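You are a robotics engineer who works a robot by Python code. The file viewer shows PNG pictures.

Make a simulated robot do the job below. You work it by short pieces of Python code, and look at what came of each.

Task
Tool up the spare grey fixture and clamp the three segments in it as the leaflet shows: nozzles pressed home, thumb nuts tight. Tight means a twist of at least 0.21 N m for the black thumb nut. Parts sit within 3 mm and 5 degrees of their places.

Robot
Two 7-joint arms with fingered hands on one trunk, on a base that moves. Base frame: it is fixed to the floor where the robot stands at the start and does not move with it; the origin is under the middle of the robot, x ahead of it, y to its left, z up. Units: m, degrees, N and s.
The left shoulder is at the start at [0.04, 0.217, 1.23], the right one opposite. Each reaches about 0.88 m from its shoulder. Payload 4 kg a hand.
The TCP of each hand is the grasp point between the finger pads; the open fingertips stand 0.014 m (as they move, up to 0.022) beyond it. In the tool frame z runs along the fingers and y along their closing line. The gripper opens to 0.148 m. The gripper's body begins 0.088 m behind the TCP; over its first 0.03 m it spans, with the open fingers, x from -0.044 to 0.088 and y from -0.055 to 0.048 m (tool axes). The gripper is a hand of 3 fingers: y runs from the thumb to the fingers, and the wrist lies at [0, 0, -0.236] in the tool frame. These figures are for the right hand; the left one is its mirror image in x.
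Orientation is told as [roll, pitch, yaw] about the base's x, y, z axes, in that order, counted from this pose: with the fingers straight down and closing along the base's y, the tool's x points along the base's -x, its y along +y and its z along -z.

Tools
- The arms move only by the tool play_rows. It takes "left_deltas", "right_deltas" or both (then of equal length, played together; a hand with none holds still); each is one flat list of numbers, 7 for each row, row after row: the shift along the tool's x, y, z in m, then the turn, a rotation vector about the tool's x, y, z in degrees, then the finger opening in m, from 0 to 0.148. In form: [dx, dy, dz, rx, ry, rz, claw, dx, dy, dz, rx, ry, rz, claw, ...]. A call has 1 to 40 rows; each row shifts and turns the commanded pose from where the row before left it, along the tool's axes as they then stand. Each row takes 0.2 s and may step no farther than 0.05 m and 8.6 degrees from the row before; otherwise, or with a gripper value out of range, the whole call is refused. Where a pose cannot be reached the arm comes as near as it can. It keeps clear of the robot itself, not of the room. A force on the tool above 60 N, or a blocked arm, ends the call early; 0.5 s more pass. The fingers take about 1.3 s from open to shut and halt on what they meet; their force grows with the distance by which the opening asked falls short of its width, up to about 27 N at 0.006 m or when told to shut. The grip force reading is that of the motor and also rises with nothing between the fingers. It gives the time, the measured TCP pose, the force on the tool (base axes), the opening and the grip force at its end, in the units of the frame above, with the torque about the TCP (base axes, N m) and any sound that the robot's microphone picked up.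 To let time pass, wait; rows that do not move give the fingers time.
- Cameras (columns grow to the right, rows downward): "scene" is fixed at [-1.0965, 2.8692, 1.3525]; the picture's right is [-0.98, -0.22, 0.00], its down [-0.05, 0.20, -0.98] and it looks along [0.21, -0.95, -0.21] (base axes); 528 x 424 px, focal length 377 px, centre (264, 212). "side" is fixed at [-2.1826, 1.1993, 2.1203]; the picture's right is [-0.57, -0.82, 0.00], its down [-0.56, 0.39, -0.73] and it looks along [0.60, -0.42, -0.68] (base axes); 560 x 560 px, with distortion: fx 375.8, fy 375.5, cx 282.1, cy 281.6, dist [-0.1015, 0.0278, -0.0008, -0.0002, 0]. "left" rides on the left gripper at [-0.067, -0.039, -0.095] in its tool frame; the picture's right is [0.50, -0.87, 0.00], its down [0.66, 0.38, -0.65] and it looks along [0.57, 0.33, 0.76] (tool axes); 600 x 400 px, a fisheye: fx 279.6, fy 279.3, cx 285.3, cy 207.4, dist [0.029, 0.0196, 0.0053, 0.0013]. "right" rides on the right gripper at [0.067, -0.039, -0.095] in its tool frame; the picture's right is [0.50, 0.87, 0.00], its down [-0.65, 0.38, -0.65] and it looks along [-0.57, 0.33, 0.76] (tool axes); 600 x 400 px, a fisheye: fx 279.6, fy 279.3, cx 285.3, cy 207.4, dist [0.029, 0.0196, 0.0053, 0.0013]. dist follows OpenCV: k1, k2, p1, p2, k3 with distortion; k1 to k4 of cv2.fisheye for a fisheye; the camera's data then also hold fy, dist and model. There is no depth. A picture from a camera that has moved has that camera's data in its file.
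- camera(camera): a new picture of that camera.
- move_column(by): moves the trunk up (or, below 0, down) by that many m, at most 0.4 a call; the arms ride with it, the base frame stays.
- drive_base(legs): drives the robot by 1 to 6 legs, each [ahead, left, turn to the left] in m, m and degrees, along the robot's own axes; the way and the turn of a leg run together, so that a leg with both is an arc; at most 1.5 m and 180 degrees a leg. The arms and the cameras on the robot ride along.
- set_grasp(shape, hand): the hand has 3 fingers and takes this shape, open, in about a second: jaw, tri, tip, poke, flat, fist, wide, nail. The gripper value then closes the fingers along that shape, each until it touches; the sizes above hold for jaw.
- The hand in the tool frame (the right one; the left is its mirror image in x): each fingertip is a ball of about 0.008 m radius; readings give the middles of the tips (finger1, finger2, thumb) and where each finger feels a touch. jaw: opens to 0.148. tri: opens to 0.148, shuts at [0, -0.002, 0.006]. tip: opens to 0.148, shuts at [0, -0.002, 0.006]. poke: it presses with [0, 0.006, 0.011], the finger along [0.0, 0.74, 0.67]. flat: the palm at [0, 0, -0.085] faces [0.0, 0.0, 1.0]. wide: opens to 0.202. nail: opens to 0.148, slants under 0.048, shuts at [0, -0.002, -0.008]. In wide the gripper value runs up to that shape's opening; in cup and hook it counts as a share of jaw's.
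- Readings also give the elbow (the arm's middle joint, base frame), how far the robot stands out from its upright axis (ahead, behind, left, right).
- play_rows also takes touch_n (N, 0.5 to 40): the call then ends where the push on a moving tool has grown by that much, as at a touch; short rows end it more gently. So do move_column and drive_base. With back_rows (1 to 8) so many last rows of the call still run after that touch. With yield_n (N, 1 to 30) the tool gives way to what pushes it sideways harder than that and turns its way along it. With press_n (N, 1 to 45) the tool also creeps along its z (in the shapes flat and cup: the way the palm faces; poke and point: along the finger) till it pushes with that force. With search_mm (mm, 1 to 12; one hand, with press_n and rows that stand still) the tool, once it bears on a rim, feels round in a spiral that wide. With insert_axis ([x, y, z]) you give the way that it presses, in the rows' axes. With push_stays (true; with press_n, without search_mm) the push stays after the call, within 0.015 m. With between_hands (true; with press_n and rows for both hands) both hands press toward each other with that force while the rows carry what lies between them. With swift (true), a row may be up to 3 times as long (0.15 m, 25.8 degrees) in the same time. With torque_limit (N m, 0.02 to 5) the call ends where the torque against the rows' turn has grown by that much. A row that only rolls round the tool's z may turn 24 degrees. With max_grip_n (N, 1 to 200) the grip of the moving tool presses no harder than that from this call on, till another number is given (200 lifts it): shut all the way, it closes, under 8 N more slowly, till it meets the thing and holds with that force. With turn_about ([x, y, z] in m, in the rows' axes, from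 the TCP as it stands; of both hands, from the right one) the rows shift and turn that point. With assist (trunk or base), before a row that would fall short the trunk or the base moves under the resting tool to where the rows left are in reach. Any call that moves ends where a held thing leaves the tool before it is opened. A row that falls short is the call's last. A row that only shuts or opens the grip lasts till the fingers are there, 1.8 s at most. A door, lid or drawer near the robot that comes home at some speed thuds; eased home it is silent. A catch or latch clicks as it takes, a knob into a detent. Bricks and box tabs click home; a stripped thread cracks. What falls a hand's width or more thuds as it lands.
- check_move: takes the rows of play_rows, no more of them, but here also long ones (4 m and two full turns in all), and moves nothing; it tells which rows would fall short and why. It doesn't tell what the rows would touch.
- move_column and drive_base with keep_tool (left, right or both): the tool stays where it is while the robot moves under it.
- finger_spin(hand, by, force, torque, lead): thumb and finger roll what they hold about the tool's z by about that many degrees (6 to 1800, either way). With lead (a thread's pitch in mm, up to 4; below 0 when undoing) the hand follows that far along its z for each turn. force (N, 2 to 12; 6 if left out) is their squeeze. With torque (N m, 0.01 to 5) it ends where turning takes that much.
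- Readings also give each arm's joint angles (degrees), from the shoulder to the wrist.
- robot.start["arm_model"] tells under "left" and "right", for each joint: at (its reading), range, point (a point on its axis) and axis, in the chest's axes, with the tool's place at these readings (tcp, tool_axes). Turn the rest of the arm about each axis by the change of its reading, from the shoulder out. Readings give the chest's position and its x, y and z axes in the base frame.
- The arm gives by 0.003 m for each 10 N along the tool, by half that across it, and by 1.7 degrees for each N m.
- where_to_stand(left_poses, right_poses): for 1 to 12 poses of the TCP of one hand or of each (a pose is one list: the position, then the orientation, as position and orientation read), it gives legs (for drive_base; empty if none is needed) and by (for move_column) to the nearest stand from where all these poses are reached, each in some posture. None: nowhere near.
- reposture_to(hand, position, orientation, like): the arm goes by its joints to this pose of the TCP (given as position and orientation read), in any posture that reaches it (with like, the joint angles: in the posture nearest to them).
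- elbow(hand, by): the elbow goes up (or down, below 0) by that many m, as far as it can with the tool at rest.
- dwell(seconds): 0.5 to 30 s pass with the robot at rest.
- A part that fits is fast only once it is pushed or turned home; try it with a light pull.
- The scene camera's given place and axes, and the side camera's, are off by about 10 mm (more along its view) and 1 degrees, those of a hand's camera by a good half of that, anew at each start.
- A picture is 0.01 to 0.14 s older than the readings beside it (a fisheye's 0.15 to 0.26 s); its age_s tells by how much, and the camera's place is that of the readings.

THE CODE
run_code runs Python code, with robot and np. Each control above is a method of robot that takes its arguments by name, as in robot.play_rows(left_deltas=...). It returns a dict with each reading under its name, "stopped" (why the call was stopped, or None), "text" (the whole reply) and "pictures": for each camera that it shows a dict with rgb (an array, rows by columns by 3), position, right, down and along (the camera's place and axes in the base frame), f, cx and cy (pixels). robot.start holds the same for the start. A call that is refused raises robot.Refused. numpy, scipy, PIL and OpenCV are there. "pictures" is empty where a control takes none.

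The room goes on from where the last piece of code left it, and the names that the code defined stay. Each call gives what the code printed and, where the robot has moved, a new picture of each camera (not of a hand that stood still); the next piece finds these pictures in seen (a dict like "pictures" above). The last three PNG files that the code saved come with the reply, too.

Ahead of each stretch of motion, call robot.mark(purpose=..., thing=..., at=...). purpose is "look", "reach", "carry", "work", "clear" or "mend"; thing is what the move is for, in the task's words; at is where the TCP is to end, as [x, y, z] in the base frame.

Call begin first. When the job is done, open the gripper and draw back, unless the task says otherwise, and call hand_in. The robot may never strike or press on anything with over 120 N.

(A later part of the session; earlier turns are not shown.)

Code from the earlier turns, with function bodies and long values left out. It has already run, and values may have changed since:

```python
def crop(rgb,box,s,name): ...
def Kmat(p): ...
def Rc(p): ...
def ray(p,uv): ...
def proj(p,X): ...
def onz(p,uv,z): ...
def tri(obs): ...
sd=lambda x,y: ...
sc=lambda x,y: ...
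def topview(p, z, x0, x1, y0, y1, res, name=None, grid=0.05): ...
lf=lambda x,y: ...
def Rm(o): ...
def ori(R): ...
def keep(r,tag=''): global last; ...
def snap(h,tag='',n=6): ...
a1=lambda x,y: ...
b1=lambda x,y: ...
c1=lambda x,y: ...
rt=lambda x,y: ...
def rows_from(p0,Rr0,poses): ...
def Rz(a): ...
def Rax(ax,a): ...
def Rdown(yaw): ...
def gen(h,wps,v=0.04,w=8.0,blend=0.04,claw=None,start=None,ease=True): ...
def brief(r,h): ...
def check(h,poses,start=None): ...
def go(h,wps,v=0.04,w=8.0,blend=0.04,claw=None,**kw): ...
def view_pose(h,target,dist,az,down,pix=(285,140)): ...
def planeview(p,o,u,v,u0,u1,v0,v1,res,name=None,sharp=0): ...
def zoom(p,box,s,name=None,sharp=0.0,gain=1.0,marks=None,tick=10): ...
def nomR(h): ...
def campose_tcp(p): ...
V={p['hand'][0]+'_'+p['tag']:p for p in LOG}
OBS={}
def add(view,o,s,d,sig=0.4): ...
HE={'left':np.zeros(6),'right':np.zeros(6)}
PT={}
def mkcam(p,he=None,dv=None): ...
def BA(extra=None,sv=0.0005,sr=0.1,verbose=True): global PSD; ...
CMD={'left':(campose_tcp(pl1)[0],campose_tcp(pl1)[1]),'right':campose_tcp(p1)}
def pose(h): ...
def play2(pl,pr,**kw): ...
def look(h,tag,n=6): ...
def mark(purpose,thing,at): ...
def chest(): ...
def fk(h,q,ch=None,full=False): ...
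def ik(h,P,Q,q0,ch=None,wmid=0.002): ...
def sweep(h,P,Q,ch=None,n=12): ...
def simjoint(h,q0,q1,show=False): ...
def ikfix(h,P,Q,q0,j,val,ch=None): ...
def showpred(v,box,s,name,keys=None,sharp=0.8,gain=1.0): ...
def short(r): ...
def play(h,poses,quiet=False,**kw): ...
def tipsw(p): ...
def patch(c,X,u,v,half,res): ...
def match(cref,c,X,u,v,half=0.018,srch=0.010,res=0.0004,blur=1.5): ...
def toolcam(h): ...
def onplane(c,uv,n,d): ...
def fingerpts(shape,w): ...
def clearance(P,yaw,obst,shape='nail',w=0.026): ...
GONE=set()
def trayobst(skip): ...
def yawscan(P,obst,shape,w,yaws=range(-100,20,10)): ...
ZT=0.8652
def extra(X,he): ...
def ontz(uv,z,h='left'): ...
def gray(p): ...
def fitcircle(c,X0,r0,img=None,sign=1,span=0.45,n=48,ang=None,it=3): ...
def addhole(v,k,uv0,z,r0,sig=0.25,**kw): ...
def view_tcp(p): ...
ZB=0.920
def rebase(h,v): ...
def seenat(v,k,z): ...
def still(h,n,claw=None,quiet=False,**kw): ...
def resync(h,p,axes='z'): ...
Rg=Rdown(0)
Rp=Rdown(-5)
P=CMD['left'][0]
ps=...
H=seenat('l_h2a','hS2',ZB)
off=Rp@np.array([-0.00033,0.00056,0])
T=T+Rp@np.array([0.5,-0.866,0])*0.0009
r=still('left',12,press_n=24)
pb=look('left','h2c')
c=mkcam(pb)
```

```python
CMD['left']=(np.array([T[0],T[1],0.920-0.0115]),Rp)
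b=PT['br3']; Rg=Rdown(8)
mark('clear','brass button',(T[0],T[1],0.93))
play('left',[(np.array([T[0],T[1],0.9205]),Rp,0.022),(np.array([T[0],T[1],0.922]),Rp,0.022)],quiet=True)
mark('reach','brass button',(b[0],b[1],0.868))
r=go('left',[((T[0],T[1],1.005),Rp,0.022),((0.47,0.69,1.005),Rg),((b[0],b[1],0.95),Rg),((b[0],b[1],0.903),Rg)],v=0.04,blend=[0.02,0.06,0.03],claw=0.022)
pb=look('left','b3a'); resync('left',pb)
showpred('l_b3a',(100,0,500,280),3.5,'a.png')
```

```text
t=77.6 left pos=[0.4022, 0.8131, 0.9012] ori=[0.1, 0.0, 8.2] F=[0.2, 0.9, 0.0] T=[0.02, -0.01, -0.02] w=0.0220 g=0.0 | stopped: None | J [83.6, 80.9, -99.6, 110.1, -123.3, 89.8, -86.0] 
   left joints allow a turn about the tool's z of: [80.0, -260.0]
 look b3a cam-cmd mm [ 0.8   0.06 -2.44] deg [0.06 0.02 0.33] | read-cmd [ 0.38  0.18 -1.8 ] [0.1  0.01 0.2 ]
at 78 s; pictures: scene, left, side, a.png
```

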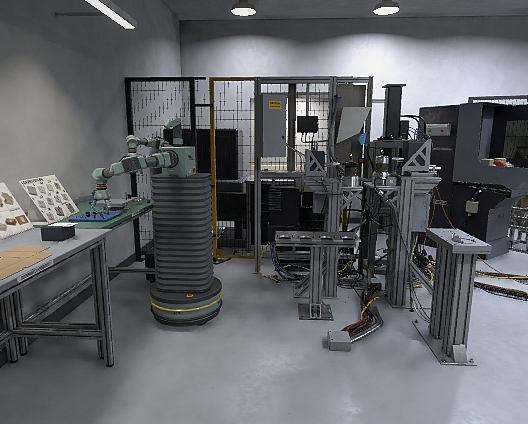

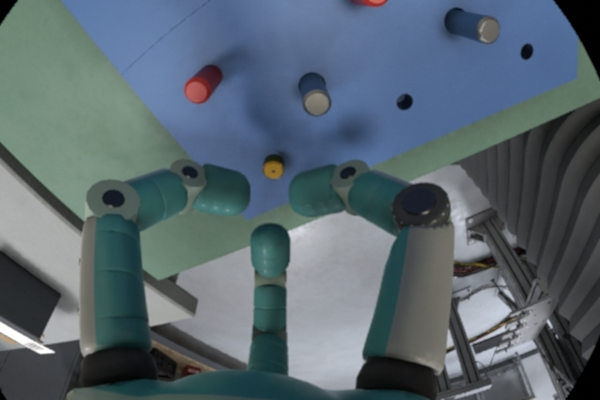

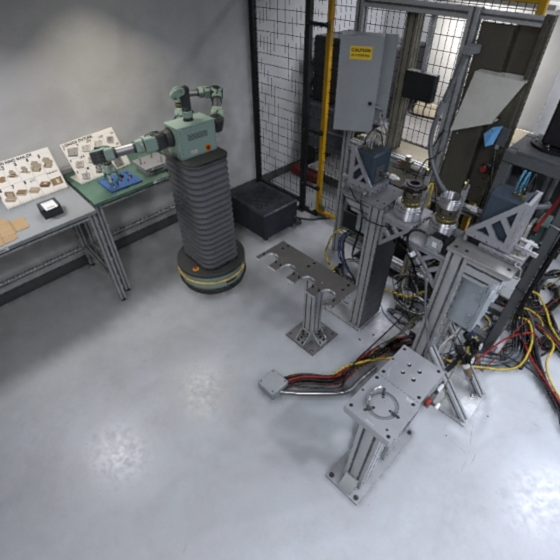

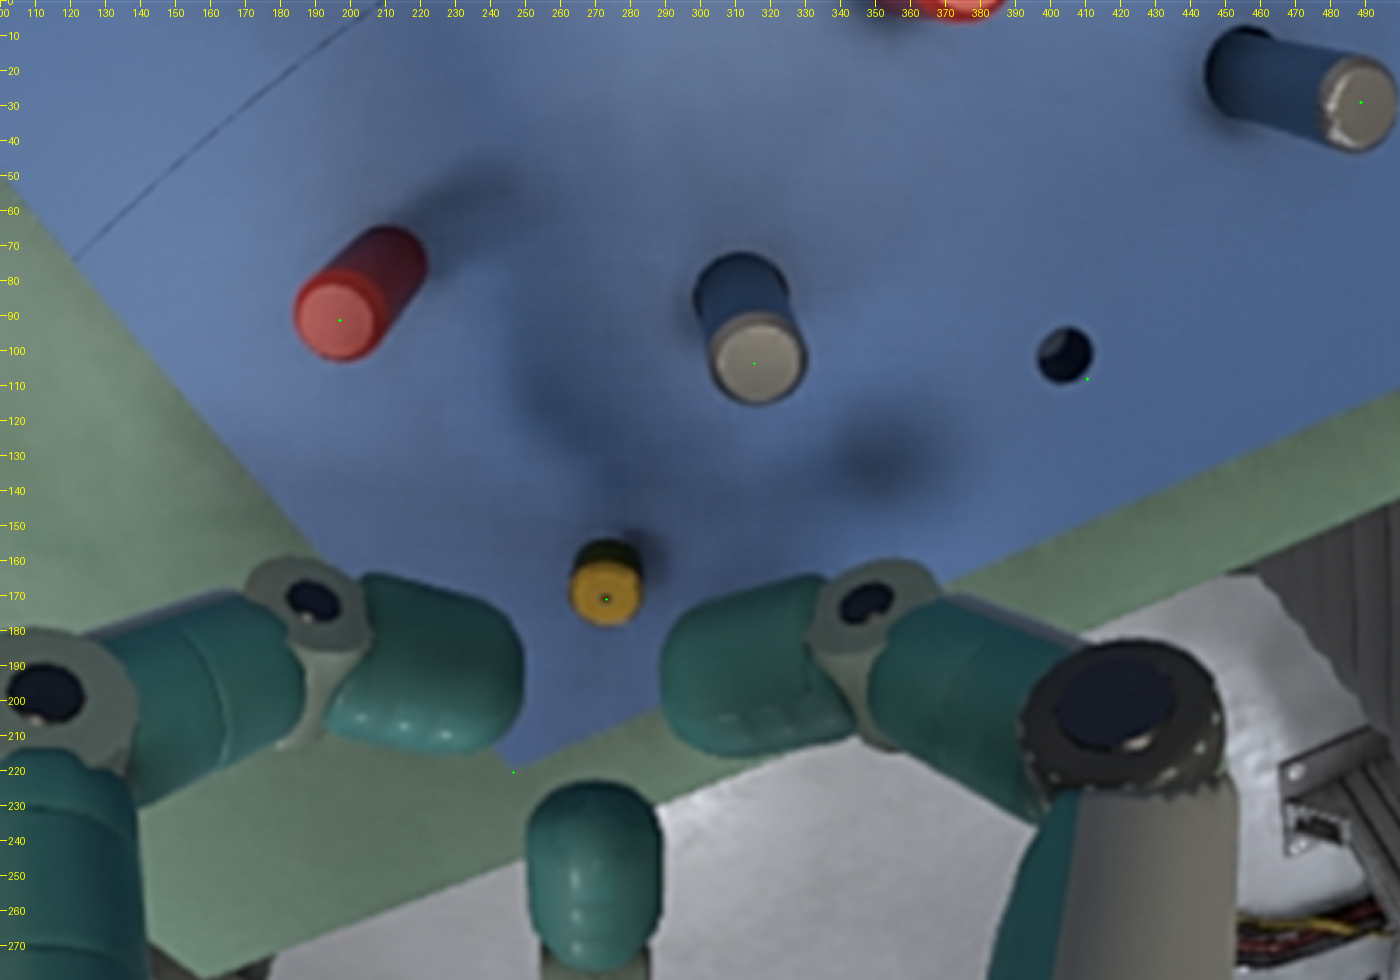

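```python
add('l_b3a',(100,0),3.5,dict(br3=(606,598),rd3=(336,321),dw2=(759,362),tNL=(515,771),dw1b=(1362,105)),0.4)
addhole('l_b3a','th1',proj(mkcam(V['l_b3a']),PT['th1']),ZT,0.0045)
BA(extra,sv=0.0006,verbose=False)
c=rebase('left','l_b3a'); b=seenat('l_b3a','br3',0.8738); print(b,PT['br3'],c['T'])
go('left',[((b[0],b[1],0.868),Rg)],v=0.012,quiet=True)
r=still('left',1,claw=0.0,max_grip_n=12); print(r['left_fingertips'])
assert 0.005<r['left_gripper_width']<0.012
GONE.add('br3')
H=PT['hS3'].copy(); Rp=Rdown(8); P=CMD['left'][0]
mark('carry','brass button',(H[0],H[1],0.921))
ps=[(P+[0,0,dz],Rg,0.0) for dz in(0.004,0.011,0.022)]
ps+=gen('left',[((P[0],P[1],0.94),Rg),((0.45,0.65,1.008),Rg),((H[0],H[1],1.008),Rp),((H[0],H[1],0.955),Rp)],v=0.04,blend=[0.03,0.05,0.018],start=ps[-1][:2])
r=play('left',ps)
pb=look('left','h3a')
showpred('l_h3a',(0,0,600,400),2.5,'a.png')
zoom(pb,(200,130,340,270),8,'b.png',0.5,gain=1.3)
```

```text
l_b3a th1 [526.5   51.26] d=8.8 mm e=0.04 moved 0.9 px
[0.4022 0.8129 0.8738] [0.4019 0.813  0.8734] [0.4024 0.8131 0.901 ]
t=80.1 left pos=[0.4007, 0.8124, 0.8712] ori=[0.1, 0.0, 8.2] F=[-0.1, 0.5, 1.9] T=[-0.01, 0.01, 0.0] w=0.0078 g=7.6 | stopped: None | J [79.3, 79.6, -100.5, 108.2, -123.2, 83.8, -83.5] 
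   left_mean force: [-0.28, 0.23, 0.66] 
   left_touch: [[-0.0049, 0.0015, -0.0024], [0.006, 0.0017, -0.0026], [0.0017, -0.0055, -0.0027]] 
   left joints allow a turn about the tool's z of: [90.0, -260.0]
[[-0.0088, 0.0052, -0.0092], [0.0102, 0.0069, -0.0083], [0.0004, -0.0106, -0.0083]]
t=84.7 left pos=[0.512, 0.4369, 0.9556] ori=[0.2, 0.0, 8.2] F=[0.6, -0.7, 1.0] T=[0.0, 0.0, 0.02] w=0.0061 g=12.0 | stopped: None | J [86.3, 26.6, -91.6, 112.4, -128.8, 107.3, -37.9] 
   left_touch: [[-0.0055, 0.0024, -0.0008], [0.0063, 0.0024, -0.0008], [0.0005, -0.0061, -0.0006]] 
   left joints allow a turn about the tool's z of: [140.0, -240.0]
 look h3a cam-cmd mm [ 1.52 -0.25  0.49] deg [0.16 0.09 0.26] | read-cmd [-0.03 -0.79  0.6 ] [0.2  0.03 0.2 ]
at 85 s; pictures: scene, left, side, a.png, b.png
```

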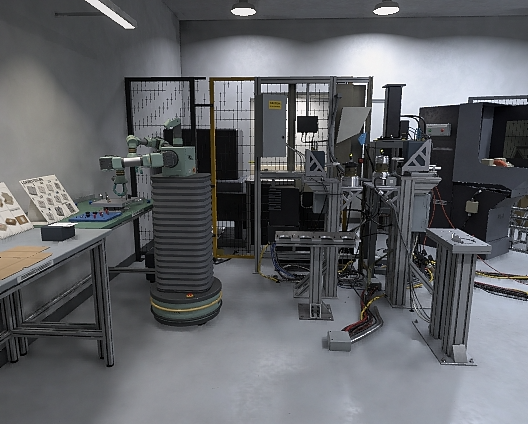

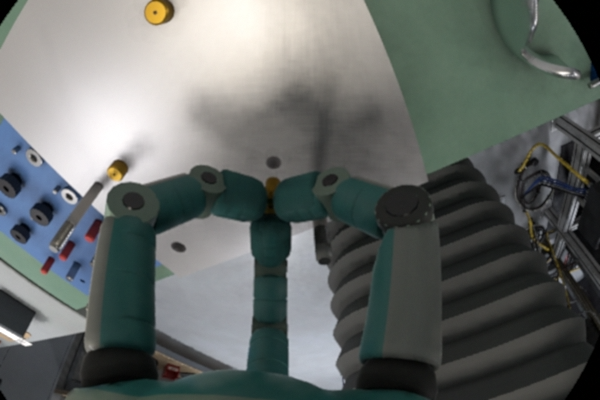

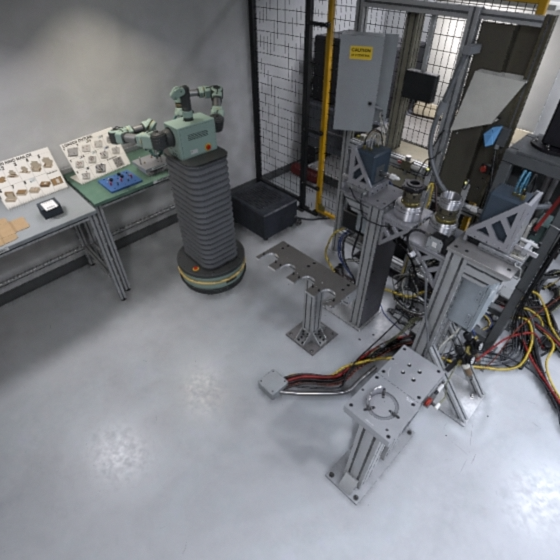

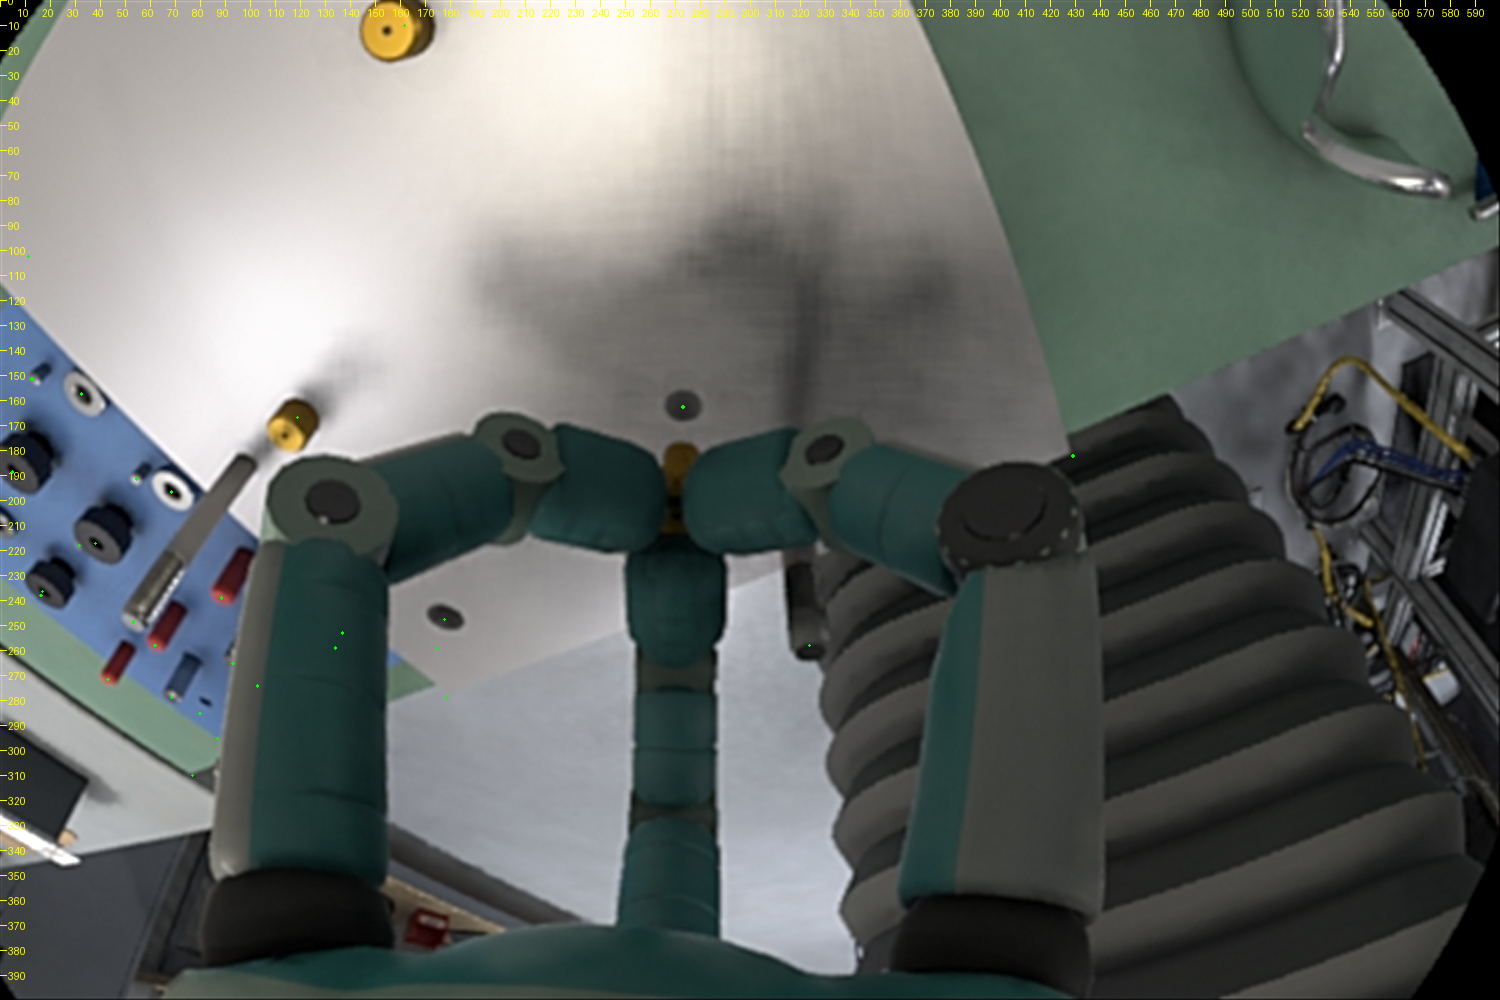

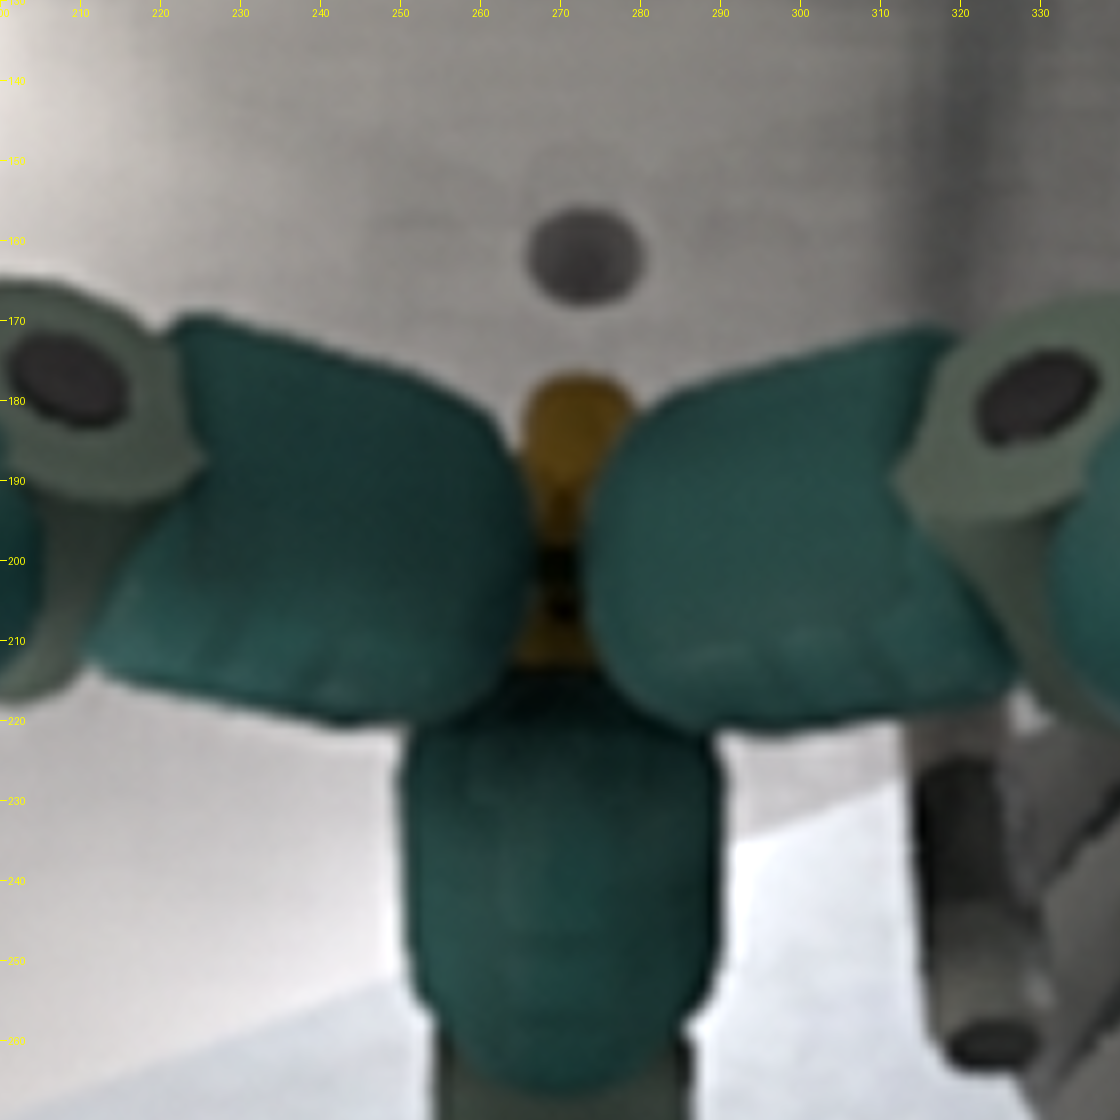

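```python
tc=toolcam('left')
def zaxis(y,r=0,h='left'):
    tc=toolcam(h); caz=np.r_[tc['position'][:2],0]; caz/=np.linalg.norm(caz)
    zs=np.linspace(-0.05,0.06,441); ys=proj(tc,caz*r+np.outer(zs,[0,0,1]))[:,1]; return float(np.interp(-y,-ys,zs))
for top,end in((216.3,184.5),(212.5,181.8),(205.8,176.3)): print(zaxis(top),zaxis(end,0.0035),zaxis(end,0.0035)-zaxis(top))
addhole('l_h3a','hS3',(273.2,162),ZB,.0042); addhole('l_h3a','hB1',(178,247),ZB,.0061)
add('l_h3a',(200,130),8,dict(st3=(993,1043)),0.4); add('l_h3a',(0,0),2.5,dict(bt2=(387,31),bt1=(285,435),wa1=(172,491),wa2=(83,394),nu1=(96,544),rd1=(222,598),rd2=(156,645),rd3=(109,679),dw2=(173,696),st1=(133,622)),0.6)
BA(extra,sv=0.0006,verbose=False)
c=rebase('left','l_h3a'); H=seenat('l_h3a','hS3',ZB); print(H,PT['hS3'],c['T'],HE['left'])
for k,hk in(('bt1','hS1'),('bt2','hS2')):
    d=ray(c,OBS[('l_h3a',k)][0]); t=((PT[hk]-c['position'])[:2]@d[:2])/(d[:2]@d[:2]); print(k,c['position']+t*d)
T=H-Rp@np.array([0.5,-0.866,0])*0.0003
mark('work','brass button',(T[0],T[1],0.926))
go('left',[((T[0],T[1],0.940),Rp)],v=0.012,quiet=True)
r=go('left',[((T[0],T[1],0.927),Rp)],v=0.002,touch_n=3)
pb=look('left','h3b'); c=mkcam(pb)
zoom(pb,(200,130,340,270),8,'a.png',0.5,gain=1.8,marks=[proj(c,c['T']),proj(c,H)])
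```

```text
-0.00929908783399069 0.009800369389957573 0.019099457223948263
-0.006776259500337987 0.012055487020273387 0.018831746520611373
-0.002138639254804087 0.016839011042073138 0.018977650296877223
l_h3a hS3 [273.11 162.21] d=8.3 mm e=0.04 moved 0.2 px
l_h3a hB1 [178.03 246.86] d=11.8 mm e=0.05 moved 0.1 px
[0.5126 0.4375 0.92  ] [0.5121 0.4377 0.9193] [0.5123 0.4375 0.9554] [-0.0035 -0.0095 -0.0053 -0.0096  0.0037 -0.0123]
bt1 [0.5476 0.5309 0.9273]
bt2 [0.6101 0.4534 0.9271]
t=87.4 left pos=[0.5129, 0.4377, 0.9317] ori=[0.2, 0.1, 8.2] F=[0.2, -1.3, -2.6] T=[0.0, -0.02, 0.0] w=0.0062 g=12.3 | stopped: stopped in row 7 (left hand): the force on the tool changed by as much as was asked; the commanded pose now lies on the row's line, as far along as the tool got | J [83.9, 26.6, -93.0, 111.8, -130.6, 105.2, -37.3] 
   left_touch: [[-0.0056, 0.0005, -0.0013], [0.0064, 0.0019, -0.0011], [0.0002, -0.0069, -0.0008]] 
   left joints allow a turn about the tool's z of: [150.0, -230.0] 
   stopped in row 7 (left hand): the force on the tool changed by as much as was asked; the commanded pose now lies on the row's line, as far along as the tool got
 look h3b cam-cmd mm [0.18 0.06 0.48] deg [-0.01  0.03 -0.02] | read-cmd [0. 0. 0.] [0. 0. 0.]
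at 87 s; pictures: scene, left, side, a.png
```

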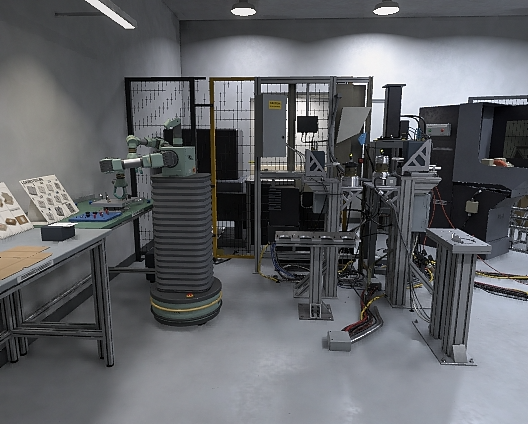

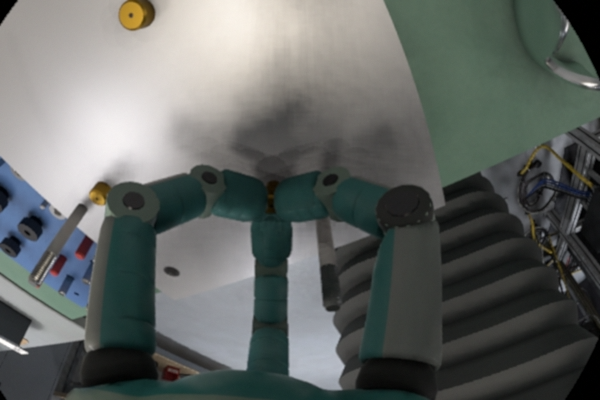

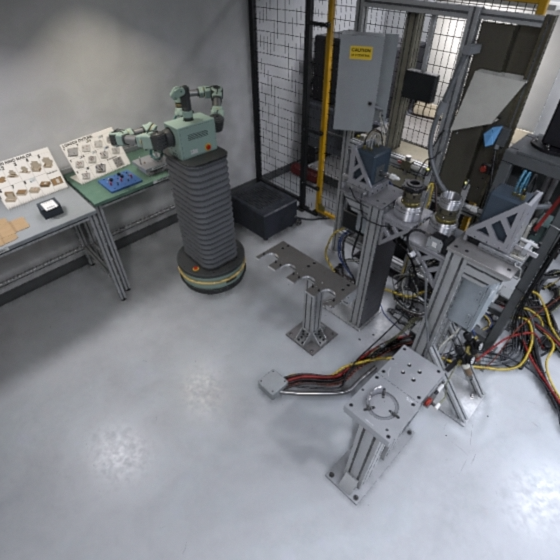

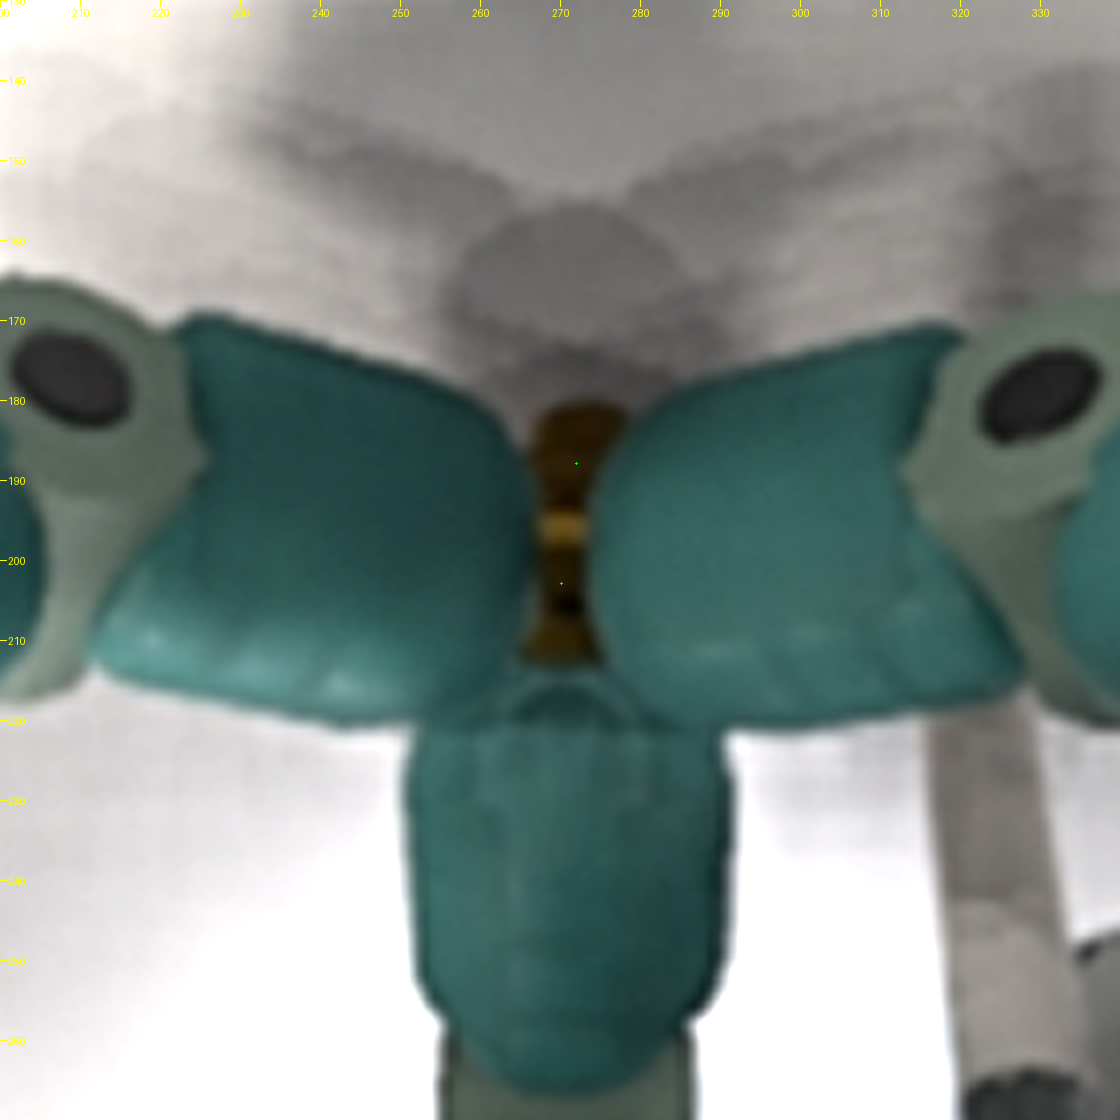

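```python
CMD['left']=(np.array([T[0],T[1],0.9317]),Rp)
r=still('left',12,press_n=24,max_grip_n=22); print(r['left_fingertips'])
for k in('dw1','dw1b','dw2','hB1','hB2','st1','st2','st3'): print(k,PT[k])
for k in('dw1b','dw2'):
    ob=trayobst(k[:3]); print(k,end=' '); yawscan((*PT[k][:2],0.891),ob,'tip',0.026,range(-60,70,10))
    print(k,'nail',end=' '); yawscan((*PT[k][:2],0.880),ob,'nail',0.026,range(-60,70,10))
studs={k:(PT[k],0.004) for k in('st1','st2','st3')}
for k in('hB1','hB2'): print(k,end=' '); yawscan((*PT[k][:2],0.925),studs,'nail',0.026,range(-60,70,10))
```

```text
t=89.9 left pos=[0.5129, 0.4371, 0.9241] ori=[-0.2, -0.3, 8.3] F=[-6.3, 1.7, 24.3] T=[-0.02, -0.03, -0.02] w=0.0082 g=21.7 | stopped: None | J [82.9, 26.5, -93.4, 111.1, -131.4, 104.0, -37.3] 
   left_mean force: [-3.67, 1.39, 16.9] 
   left_touch: [[-0.0052, 0.0022, -0.0019], [0.0055, 0.0018, -0.0021], [0.0, -0.0066, -0.0017]] 
   left joints allow a turn about the tool's z of: [150.0, -230.0] 
   heard: snap
[[-0.0082, 0.0048, -0.0088], [0.0101, 0.0057, -0.0089], [0.0001, -0.0109, -0.0091]]
dw1 [0.4501 0.6995 0.8921]
dw1b [0.4497 0.6993 0.8918]
dw2 [0.4377 0.7783 0.8918]
hB1 [0.468  0.5386 0.9192]
hB2 [0.6457 0.4093 0.9194]
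st1 [0.5429 0.5594 0.978 ]
st2 [0.6374 0.4429 0.9782]
st3 [0.4896 0.4195 0.9776]
dw1b -60:10 -50:13 -40:17 -30:22 -20:26 -10:21 0:17 10:13 20:10 30:8 40:8 50:8 60:10
dw1b nail -60:0 -50:7 -40:14 -30:21 -20:21 -10:20 0:13 10:6 20:-1 30:-5 40:-4 50:-5 60:0
dw2 -60:10 -50:13 -40:17 -30:22 -20:26 -10:21 0:17 10:13 20:10 30:8 40:8 50:8 60:10
dw2 nail -60:0 -50:7 -40:14 -30:21 -20:26 -10:20 0:13 10:6 20:-1 30:-5 40:-4 50:-5 60:0
hB1 -60:42 -50:32 -40:22 -30:13 -20:6 -10:6 0:12 10:21 20:31 30:41 40:50 50:51 60:42
hB2 -60:-5 -50:-9 -40:-9 -30:-3 -20:2 -10:7 0:12 10:16 20:15 30:11 40:6 50:1 60:-5
at 90 s; pictures: scene, left, side
```

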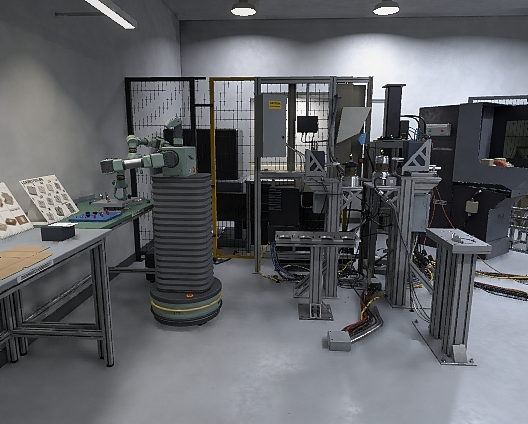

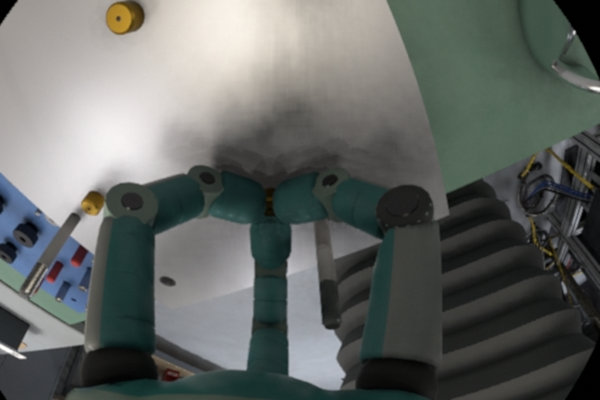

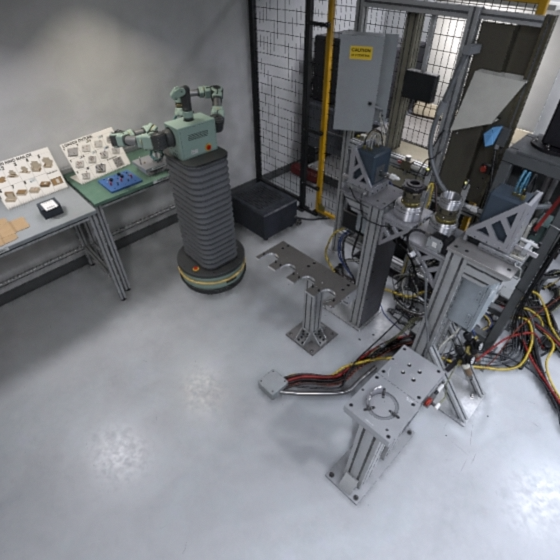

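```python
def leave(h,T,z,F,R,w,thing):
    CMD[h]=(np.array([T[0],T[1],z-0.00055*F]),R)
    mark('clear',thing,(T[0],T[1],z+0.003))
    play(h,[(np.array([T[0],T[1],z+0.001]),R,w),(np.array([T[0],T[1],z+0.0025]),R,w)],quiet=True)
leave('left',T,0.9241,24,Rp,0.024,'brass button')
b=PT['dw1b']; Rg=Rdown(0)
mark('reach','steel dowel',(b[0],b[1],0.884))
r=go('left',[((T[0],T[1],1.002),Rp,0.024),((0.47,0.60,1.002),Rg),((b[0],b[1],0.97),Rg),((b[0],b[1],0.918),Rg)],v=0.04,blend=[0.02,0.05,0.03],claw=0.024)
pb=look('left','d1a'); resync('left',pb)
showpred('l_d1a',(100,0,500,280),3.5,'a.png')
c=mkcam(pb); zoom(pb,(230,120,320,200),12,'b.png',0.5,gain=1.5,marks=[proj(c,b),proj(c,[b[0],b[1],ZT])])
```

```text
t=94.4 left pos=[0.4487, 0.6993, 0.9187] ori=[0.2, 0.0, -0.1] F=[0.7, 0.2, 0.4] T=[-0.03, 0.03, -0.03] w=0.0230 g=0.1 | stopped: None | J [86.9, 66.9, -99.9, 117.8, -126.0, 94.8, -74.9] 
   left joints allow a turn about the tool's z of: [100.0, -280.0]
 look d1a cam-cmd mm [-0.42  0.56  1.91] deg [-0.01 -0.07 -0.11] | read-cmd [-1.01  0.05  0.7 ] [ 0.2 -0.  -0.1]
at 94 s; pictures: scene, left, side, a.png, b.png
```

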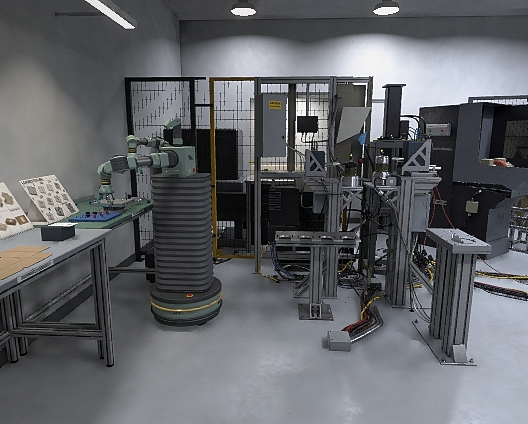

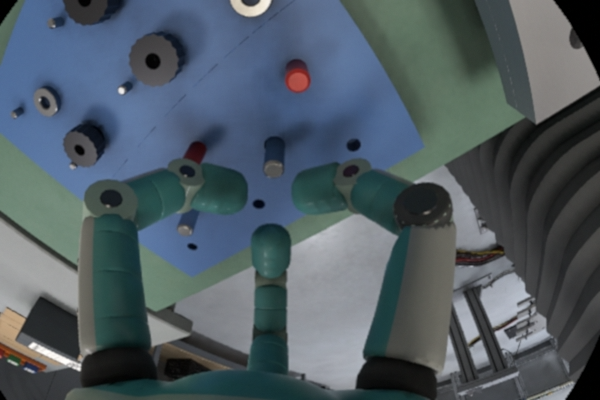

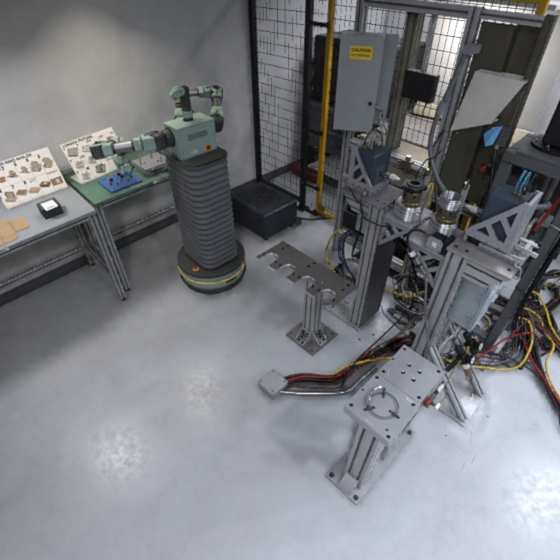

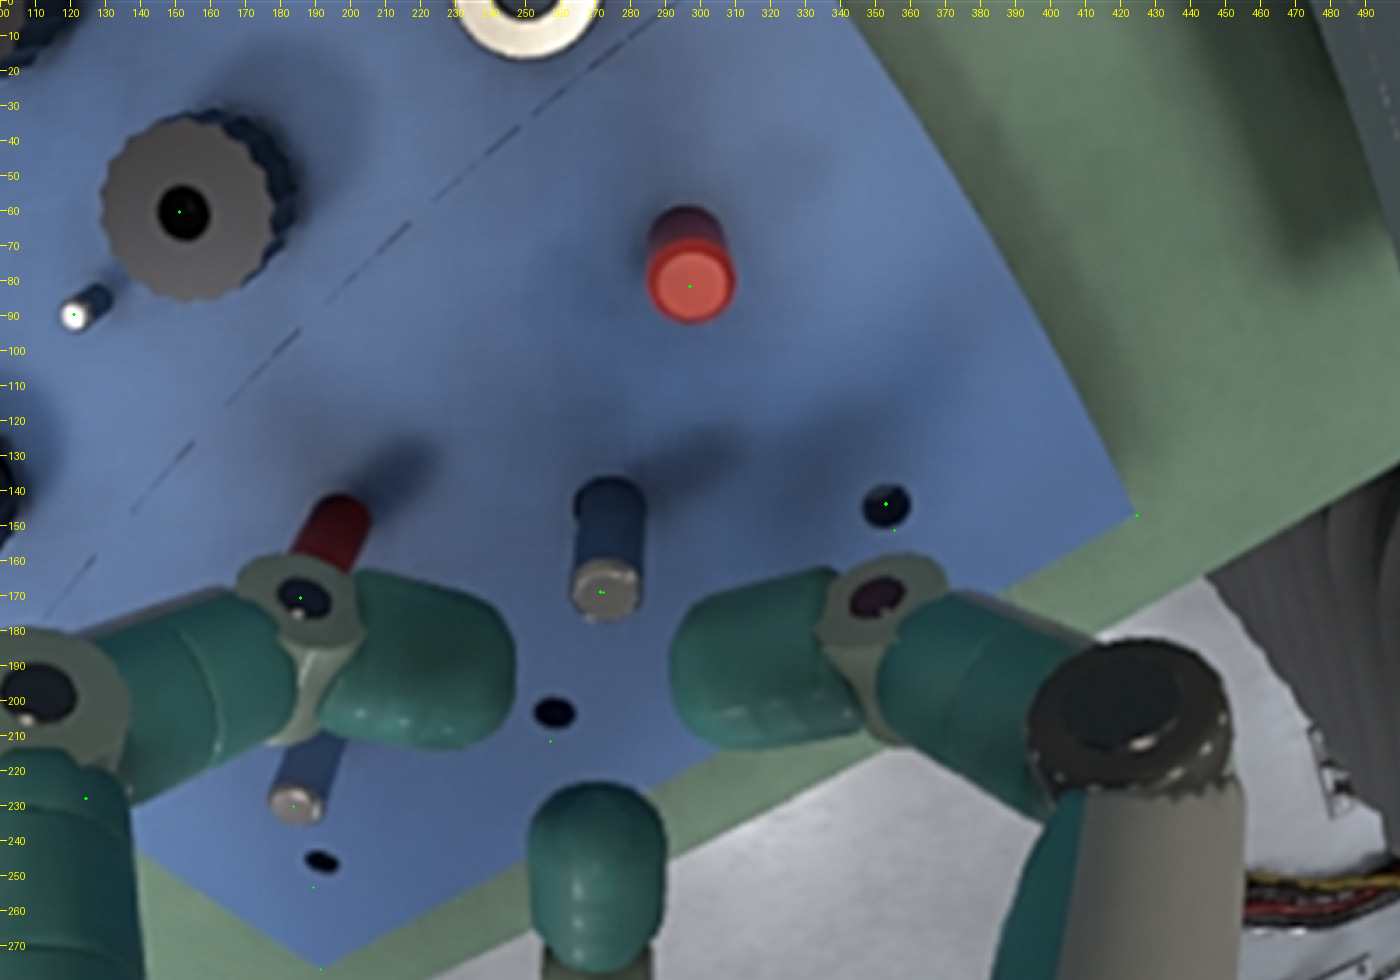

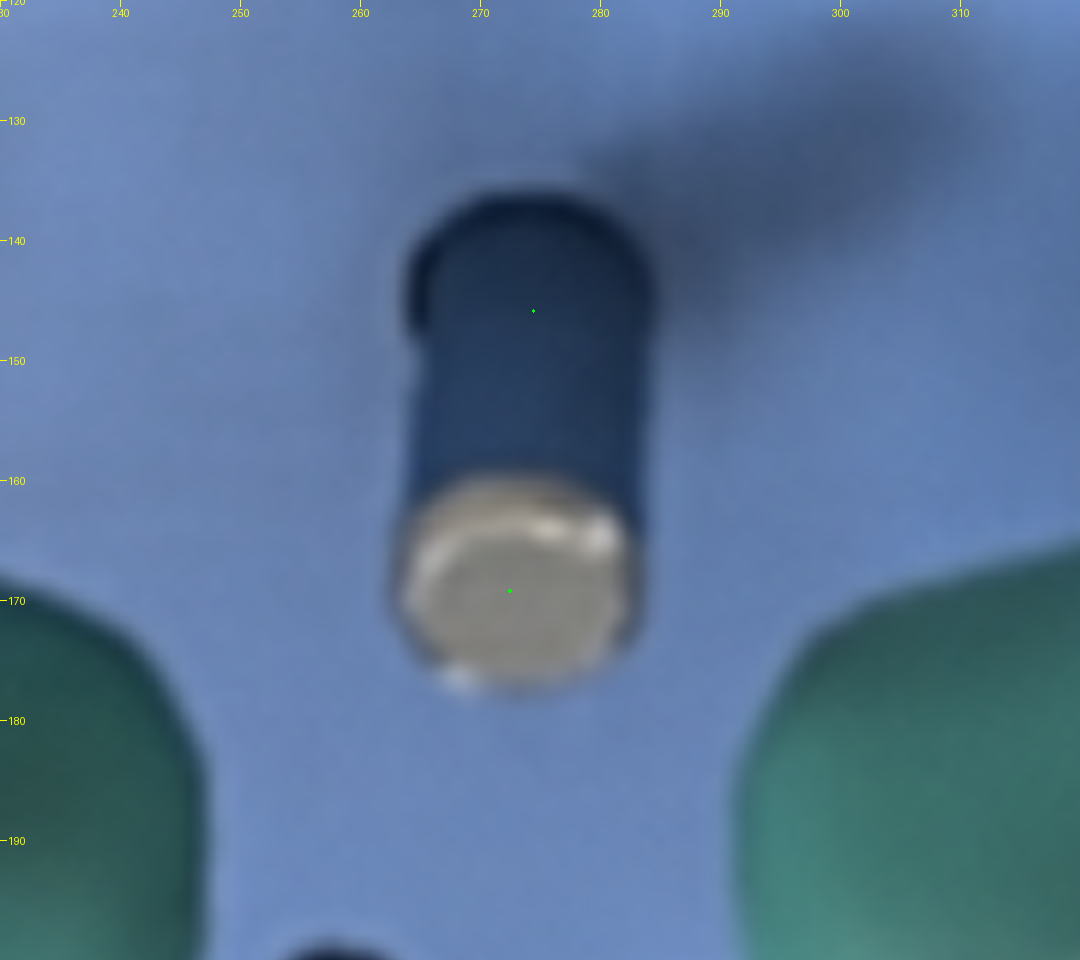

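```python
add('l_d1a',(100,0),3.5,dict(nu1=(184,212),rd1=(690,286),pg4=(74,316),dw2=(297,806),tNR=(1135,516),tNL=(322,968)),0.45)
OBS[('l_d1a','dw1b')]=(np.array([273,169.8]),0.4)
addhole('l_d1a','th1',(353.2,144.4),ZT,0.0045)
BA(extra,sv=0.0006,verbose=False); ZB=0.9193
c=rebase('left','l_d1a'); b=seenat('l_d1a','dw1b',PT['dw1b'][2]); print(b,PT['dw1b'],c['T'])
go('left',[((b[0],b[1],0.883),Rg)],v=0.012)
r=still('left',1,claw=0.0,max_grip_n=14); print(r['left_fingertips'])
assert 0.005<r['left_gripper_width']<0.014
GONE|={'dw1','dw1b'}
H=PT['hB1'].copy(); Rp=Rdown(12); P=CMD['left'][0]
mark('carry','steel dowel',(H[0],H[1],0.925))
ps=[(P+[0,0,dz],Rg,0.0) for dz in(0.004,0.011,0.022)]
ps+=gen('left',[((P[0],P[1],0.975),Rg),((H[0],H[1],0.982),Rp),((H[0],H[1],0.968),Rp)],v=0.035,blend=[0.04,0.01],start=ps[-1][:2])
r=play('left',ps)
pb=look('left','d1b')
showpred('l_d1b',(0,0,600,400),2.5,'a.png')
zoom(pb,(210,120,330,240),9,'b.png',0.5,gain=1.3)
```

```text
l_d1a th1 [353.21 144.64] d=8.9 mm e=0.05 moved 0.2 px
[0.4496 0.6992 0.8922] [0.4496 0.6992 0.8922] [0.4493 0.6996 0.9196]
t=95.8 left pos=[0.4492, 0.6982, 0.884] ori=[0.2, 0.0, -0.1] F=[-0.3, -0.2, -0.4] T=[0.01, 0.01, 0.03] w=0.0230 g=0.0 | stopped: None | J [81.8, 65.8, -100.6, 115.8, -127.8, 89.7, -72.7] 
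   left joints allow a turn about the tool's z of: [110.0, -270.0]
t=97.1 left pos=[0.4496, 0.6979, 0.8843] ori=[0.2, 0.0, -0.1] F=[0.4, 1.3, 0.6] T=[0.01, -0.01, 0.02] w=0.0084 g=14.5 | stopped: None | J [81.9, 65.8, -100.5, 115.8, -127.8, 89.7, -72.7] 
   left_mean force: [0.04, 0.1, 0.25] 
   left_touch: [[-0.0055, 0.0036, -0.007], [0.0066, 0.0027, -0.0074], [-0.0006, -0.0063, -0.0081]] 
   left joints allow a turn about the tool's z of: [110.0, -270.0]
[[-0.01, 0.0048, -0.0089], [0.0098, 0.0056, -0.0094], [-0.0006, -0.0113, -0.0086]]
t=99.9 left pos=[0.4674, 0.5378, 0.9683] ori=[-0.3, 0.1, 11.9] F=[0.4, 0.4, -0.4] T=[0.01, -0.01, 0.01] w=0.0084 g=13.8 | stopped: None | J [87.8, 45.0, -91.6, 124.6, -127.0, 106.8, -40.2] 
   left_touch: [[-0.0051, 0.003, -0.0068], [0.0059, 0.0029, -0.007], [0.0003, -0.0063, -0.0078]] 
   left joints allow a turn about the tool's z of: [140.0, -240.0]
 look d1b cam-cmd mm [-0.85 -1.11  0.64] deg [-0.27  0.12  0.03] | read-cmd [-0.59 -0.74  0.3 ] [-0.31  0.04 -0.1 ]
at 100 s; pictures: scene, left, side, a.png, b.png
```

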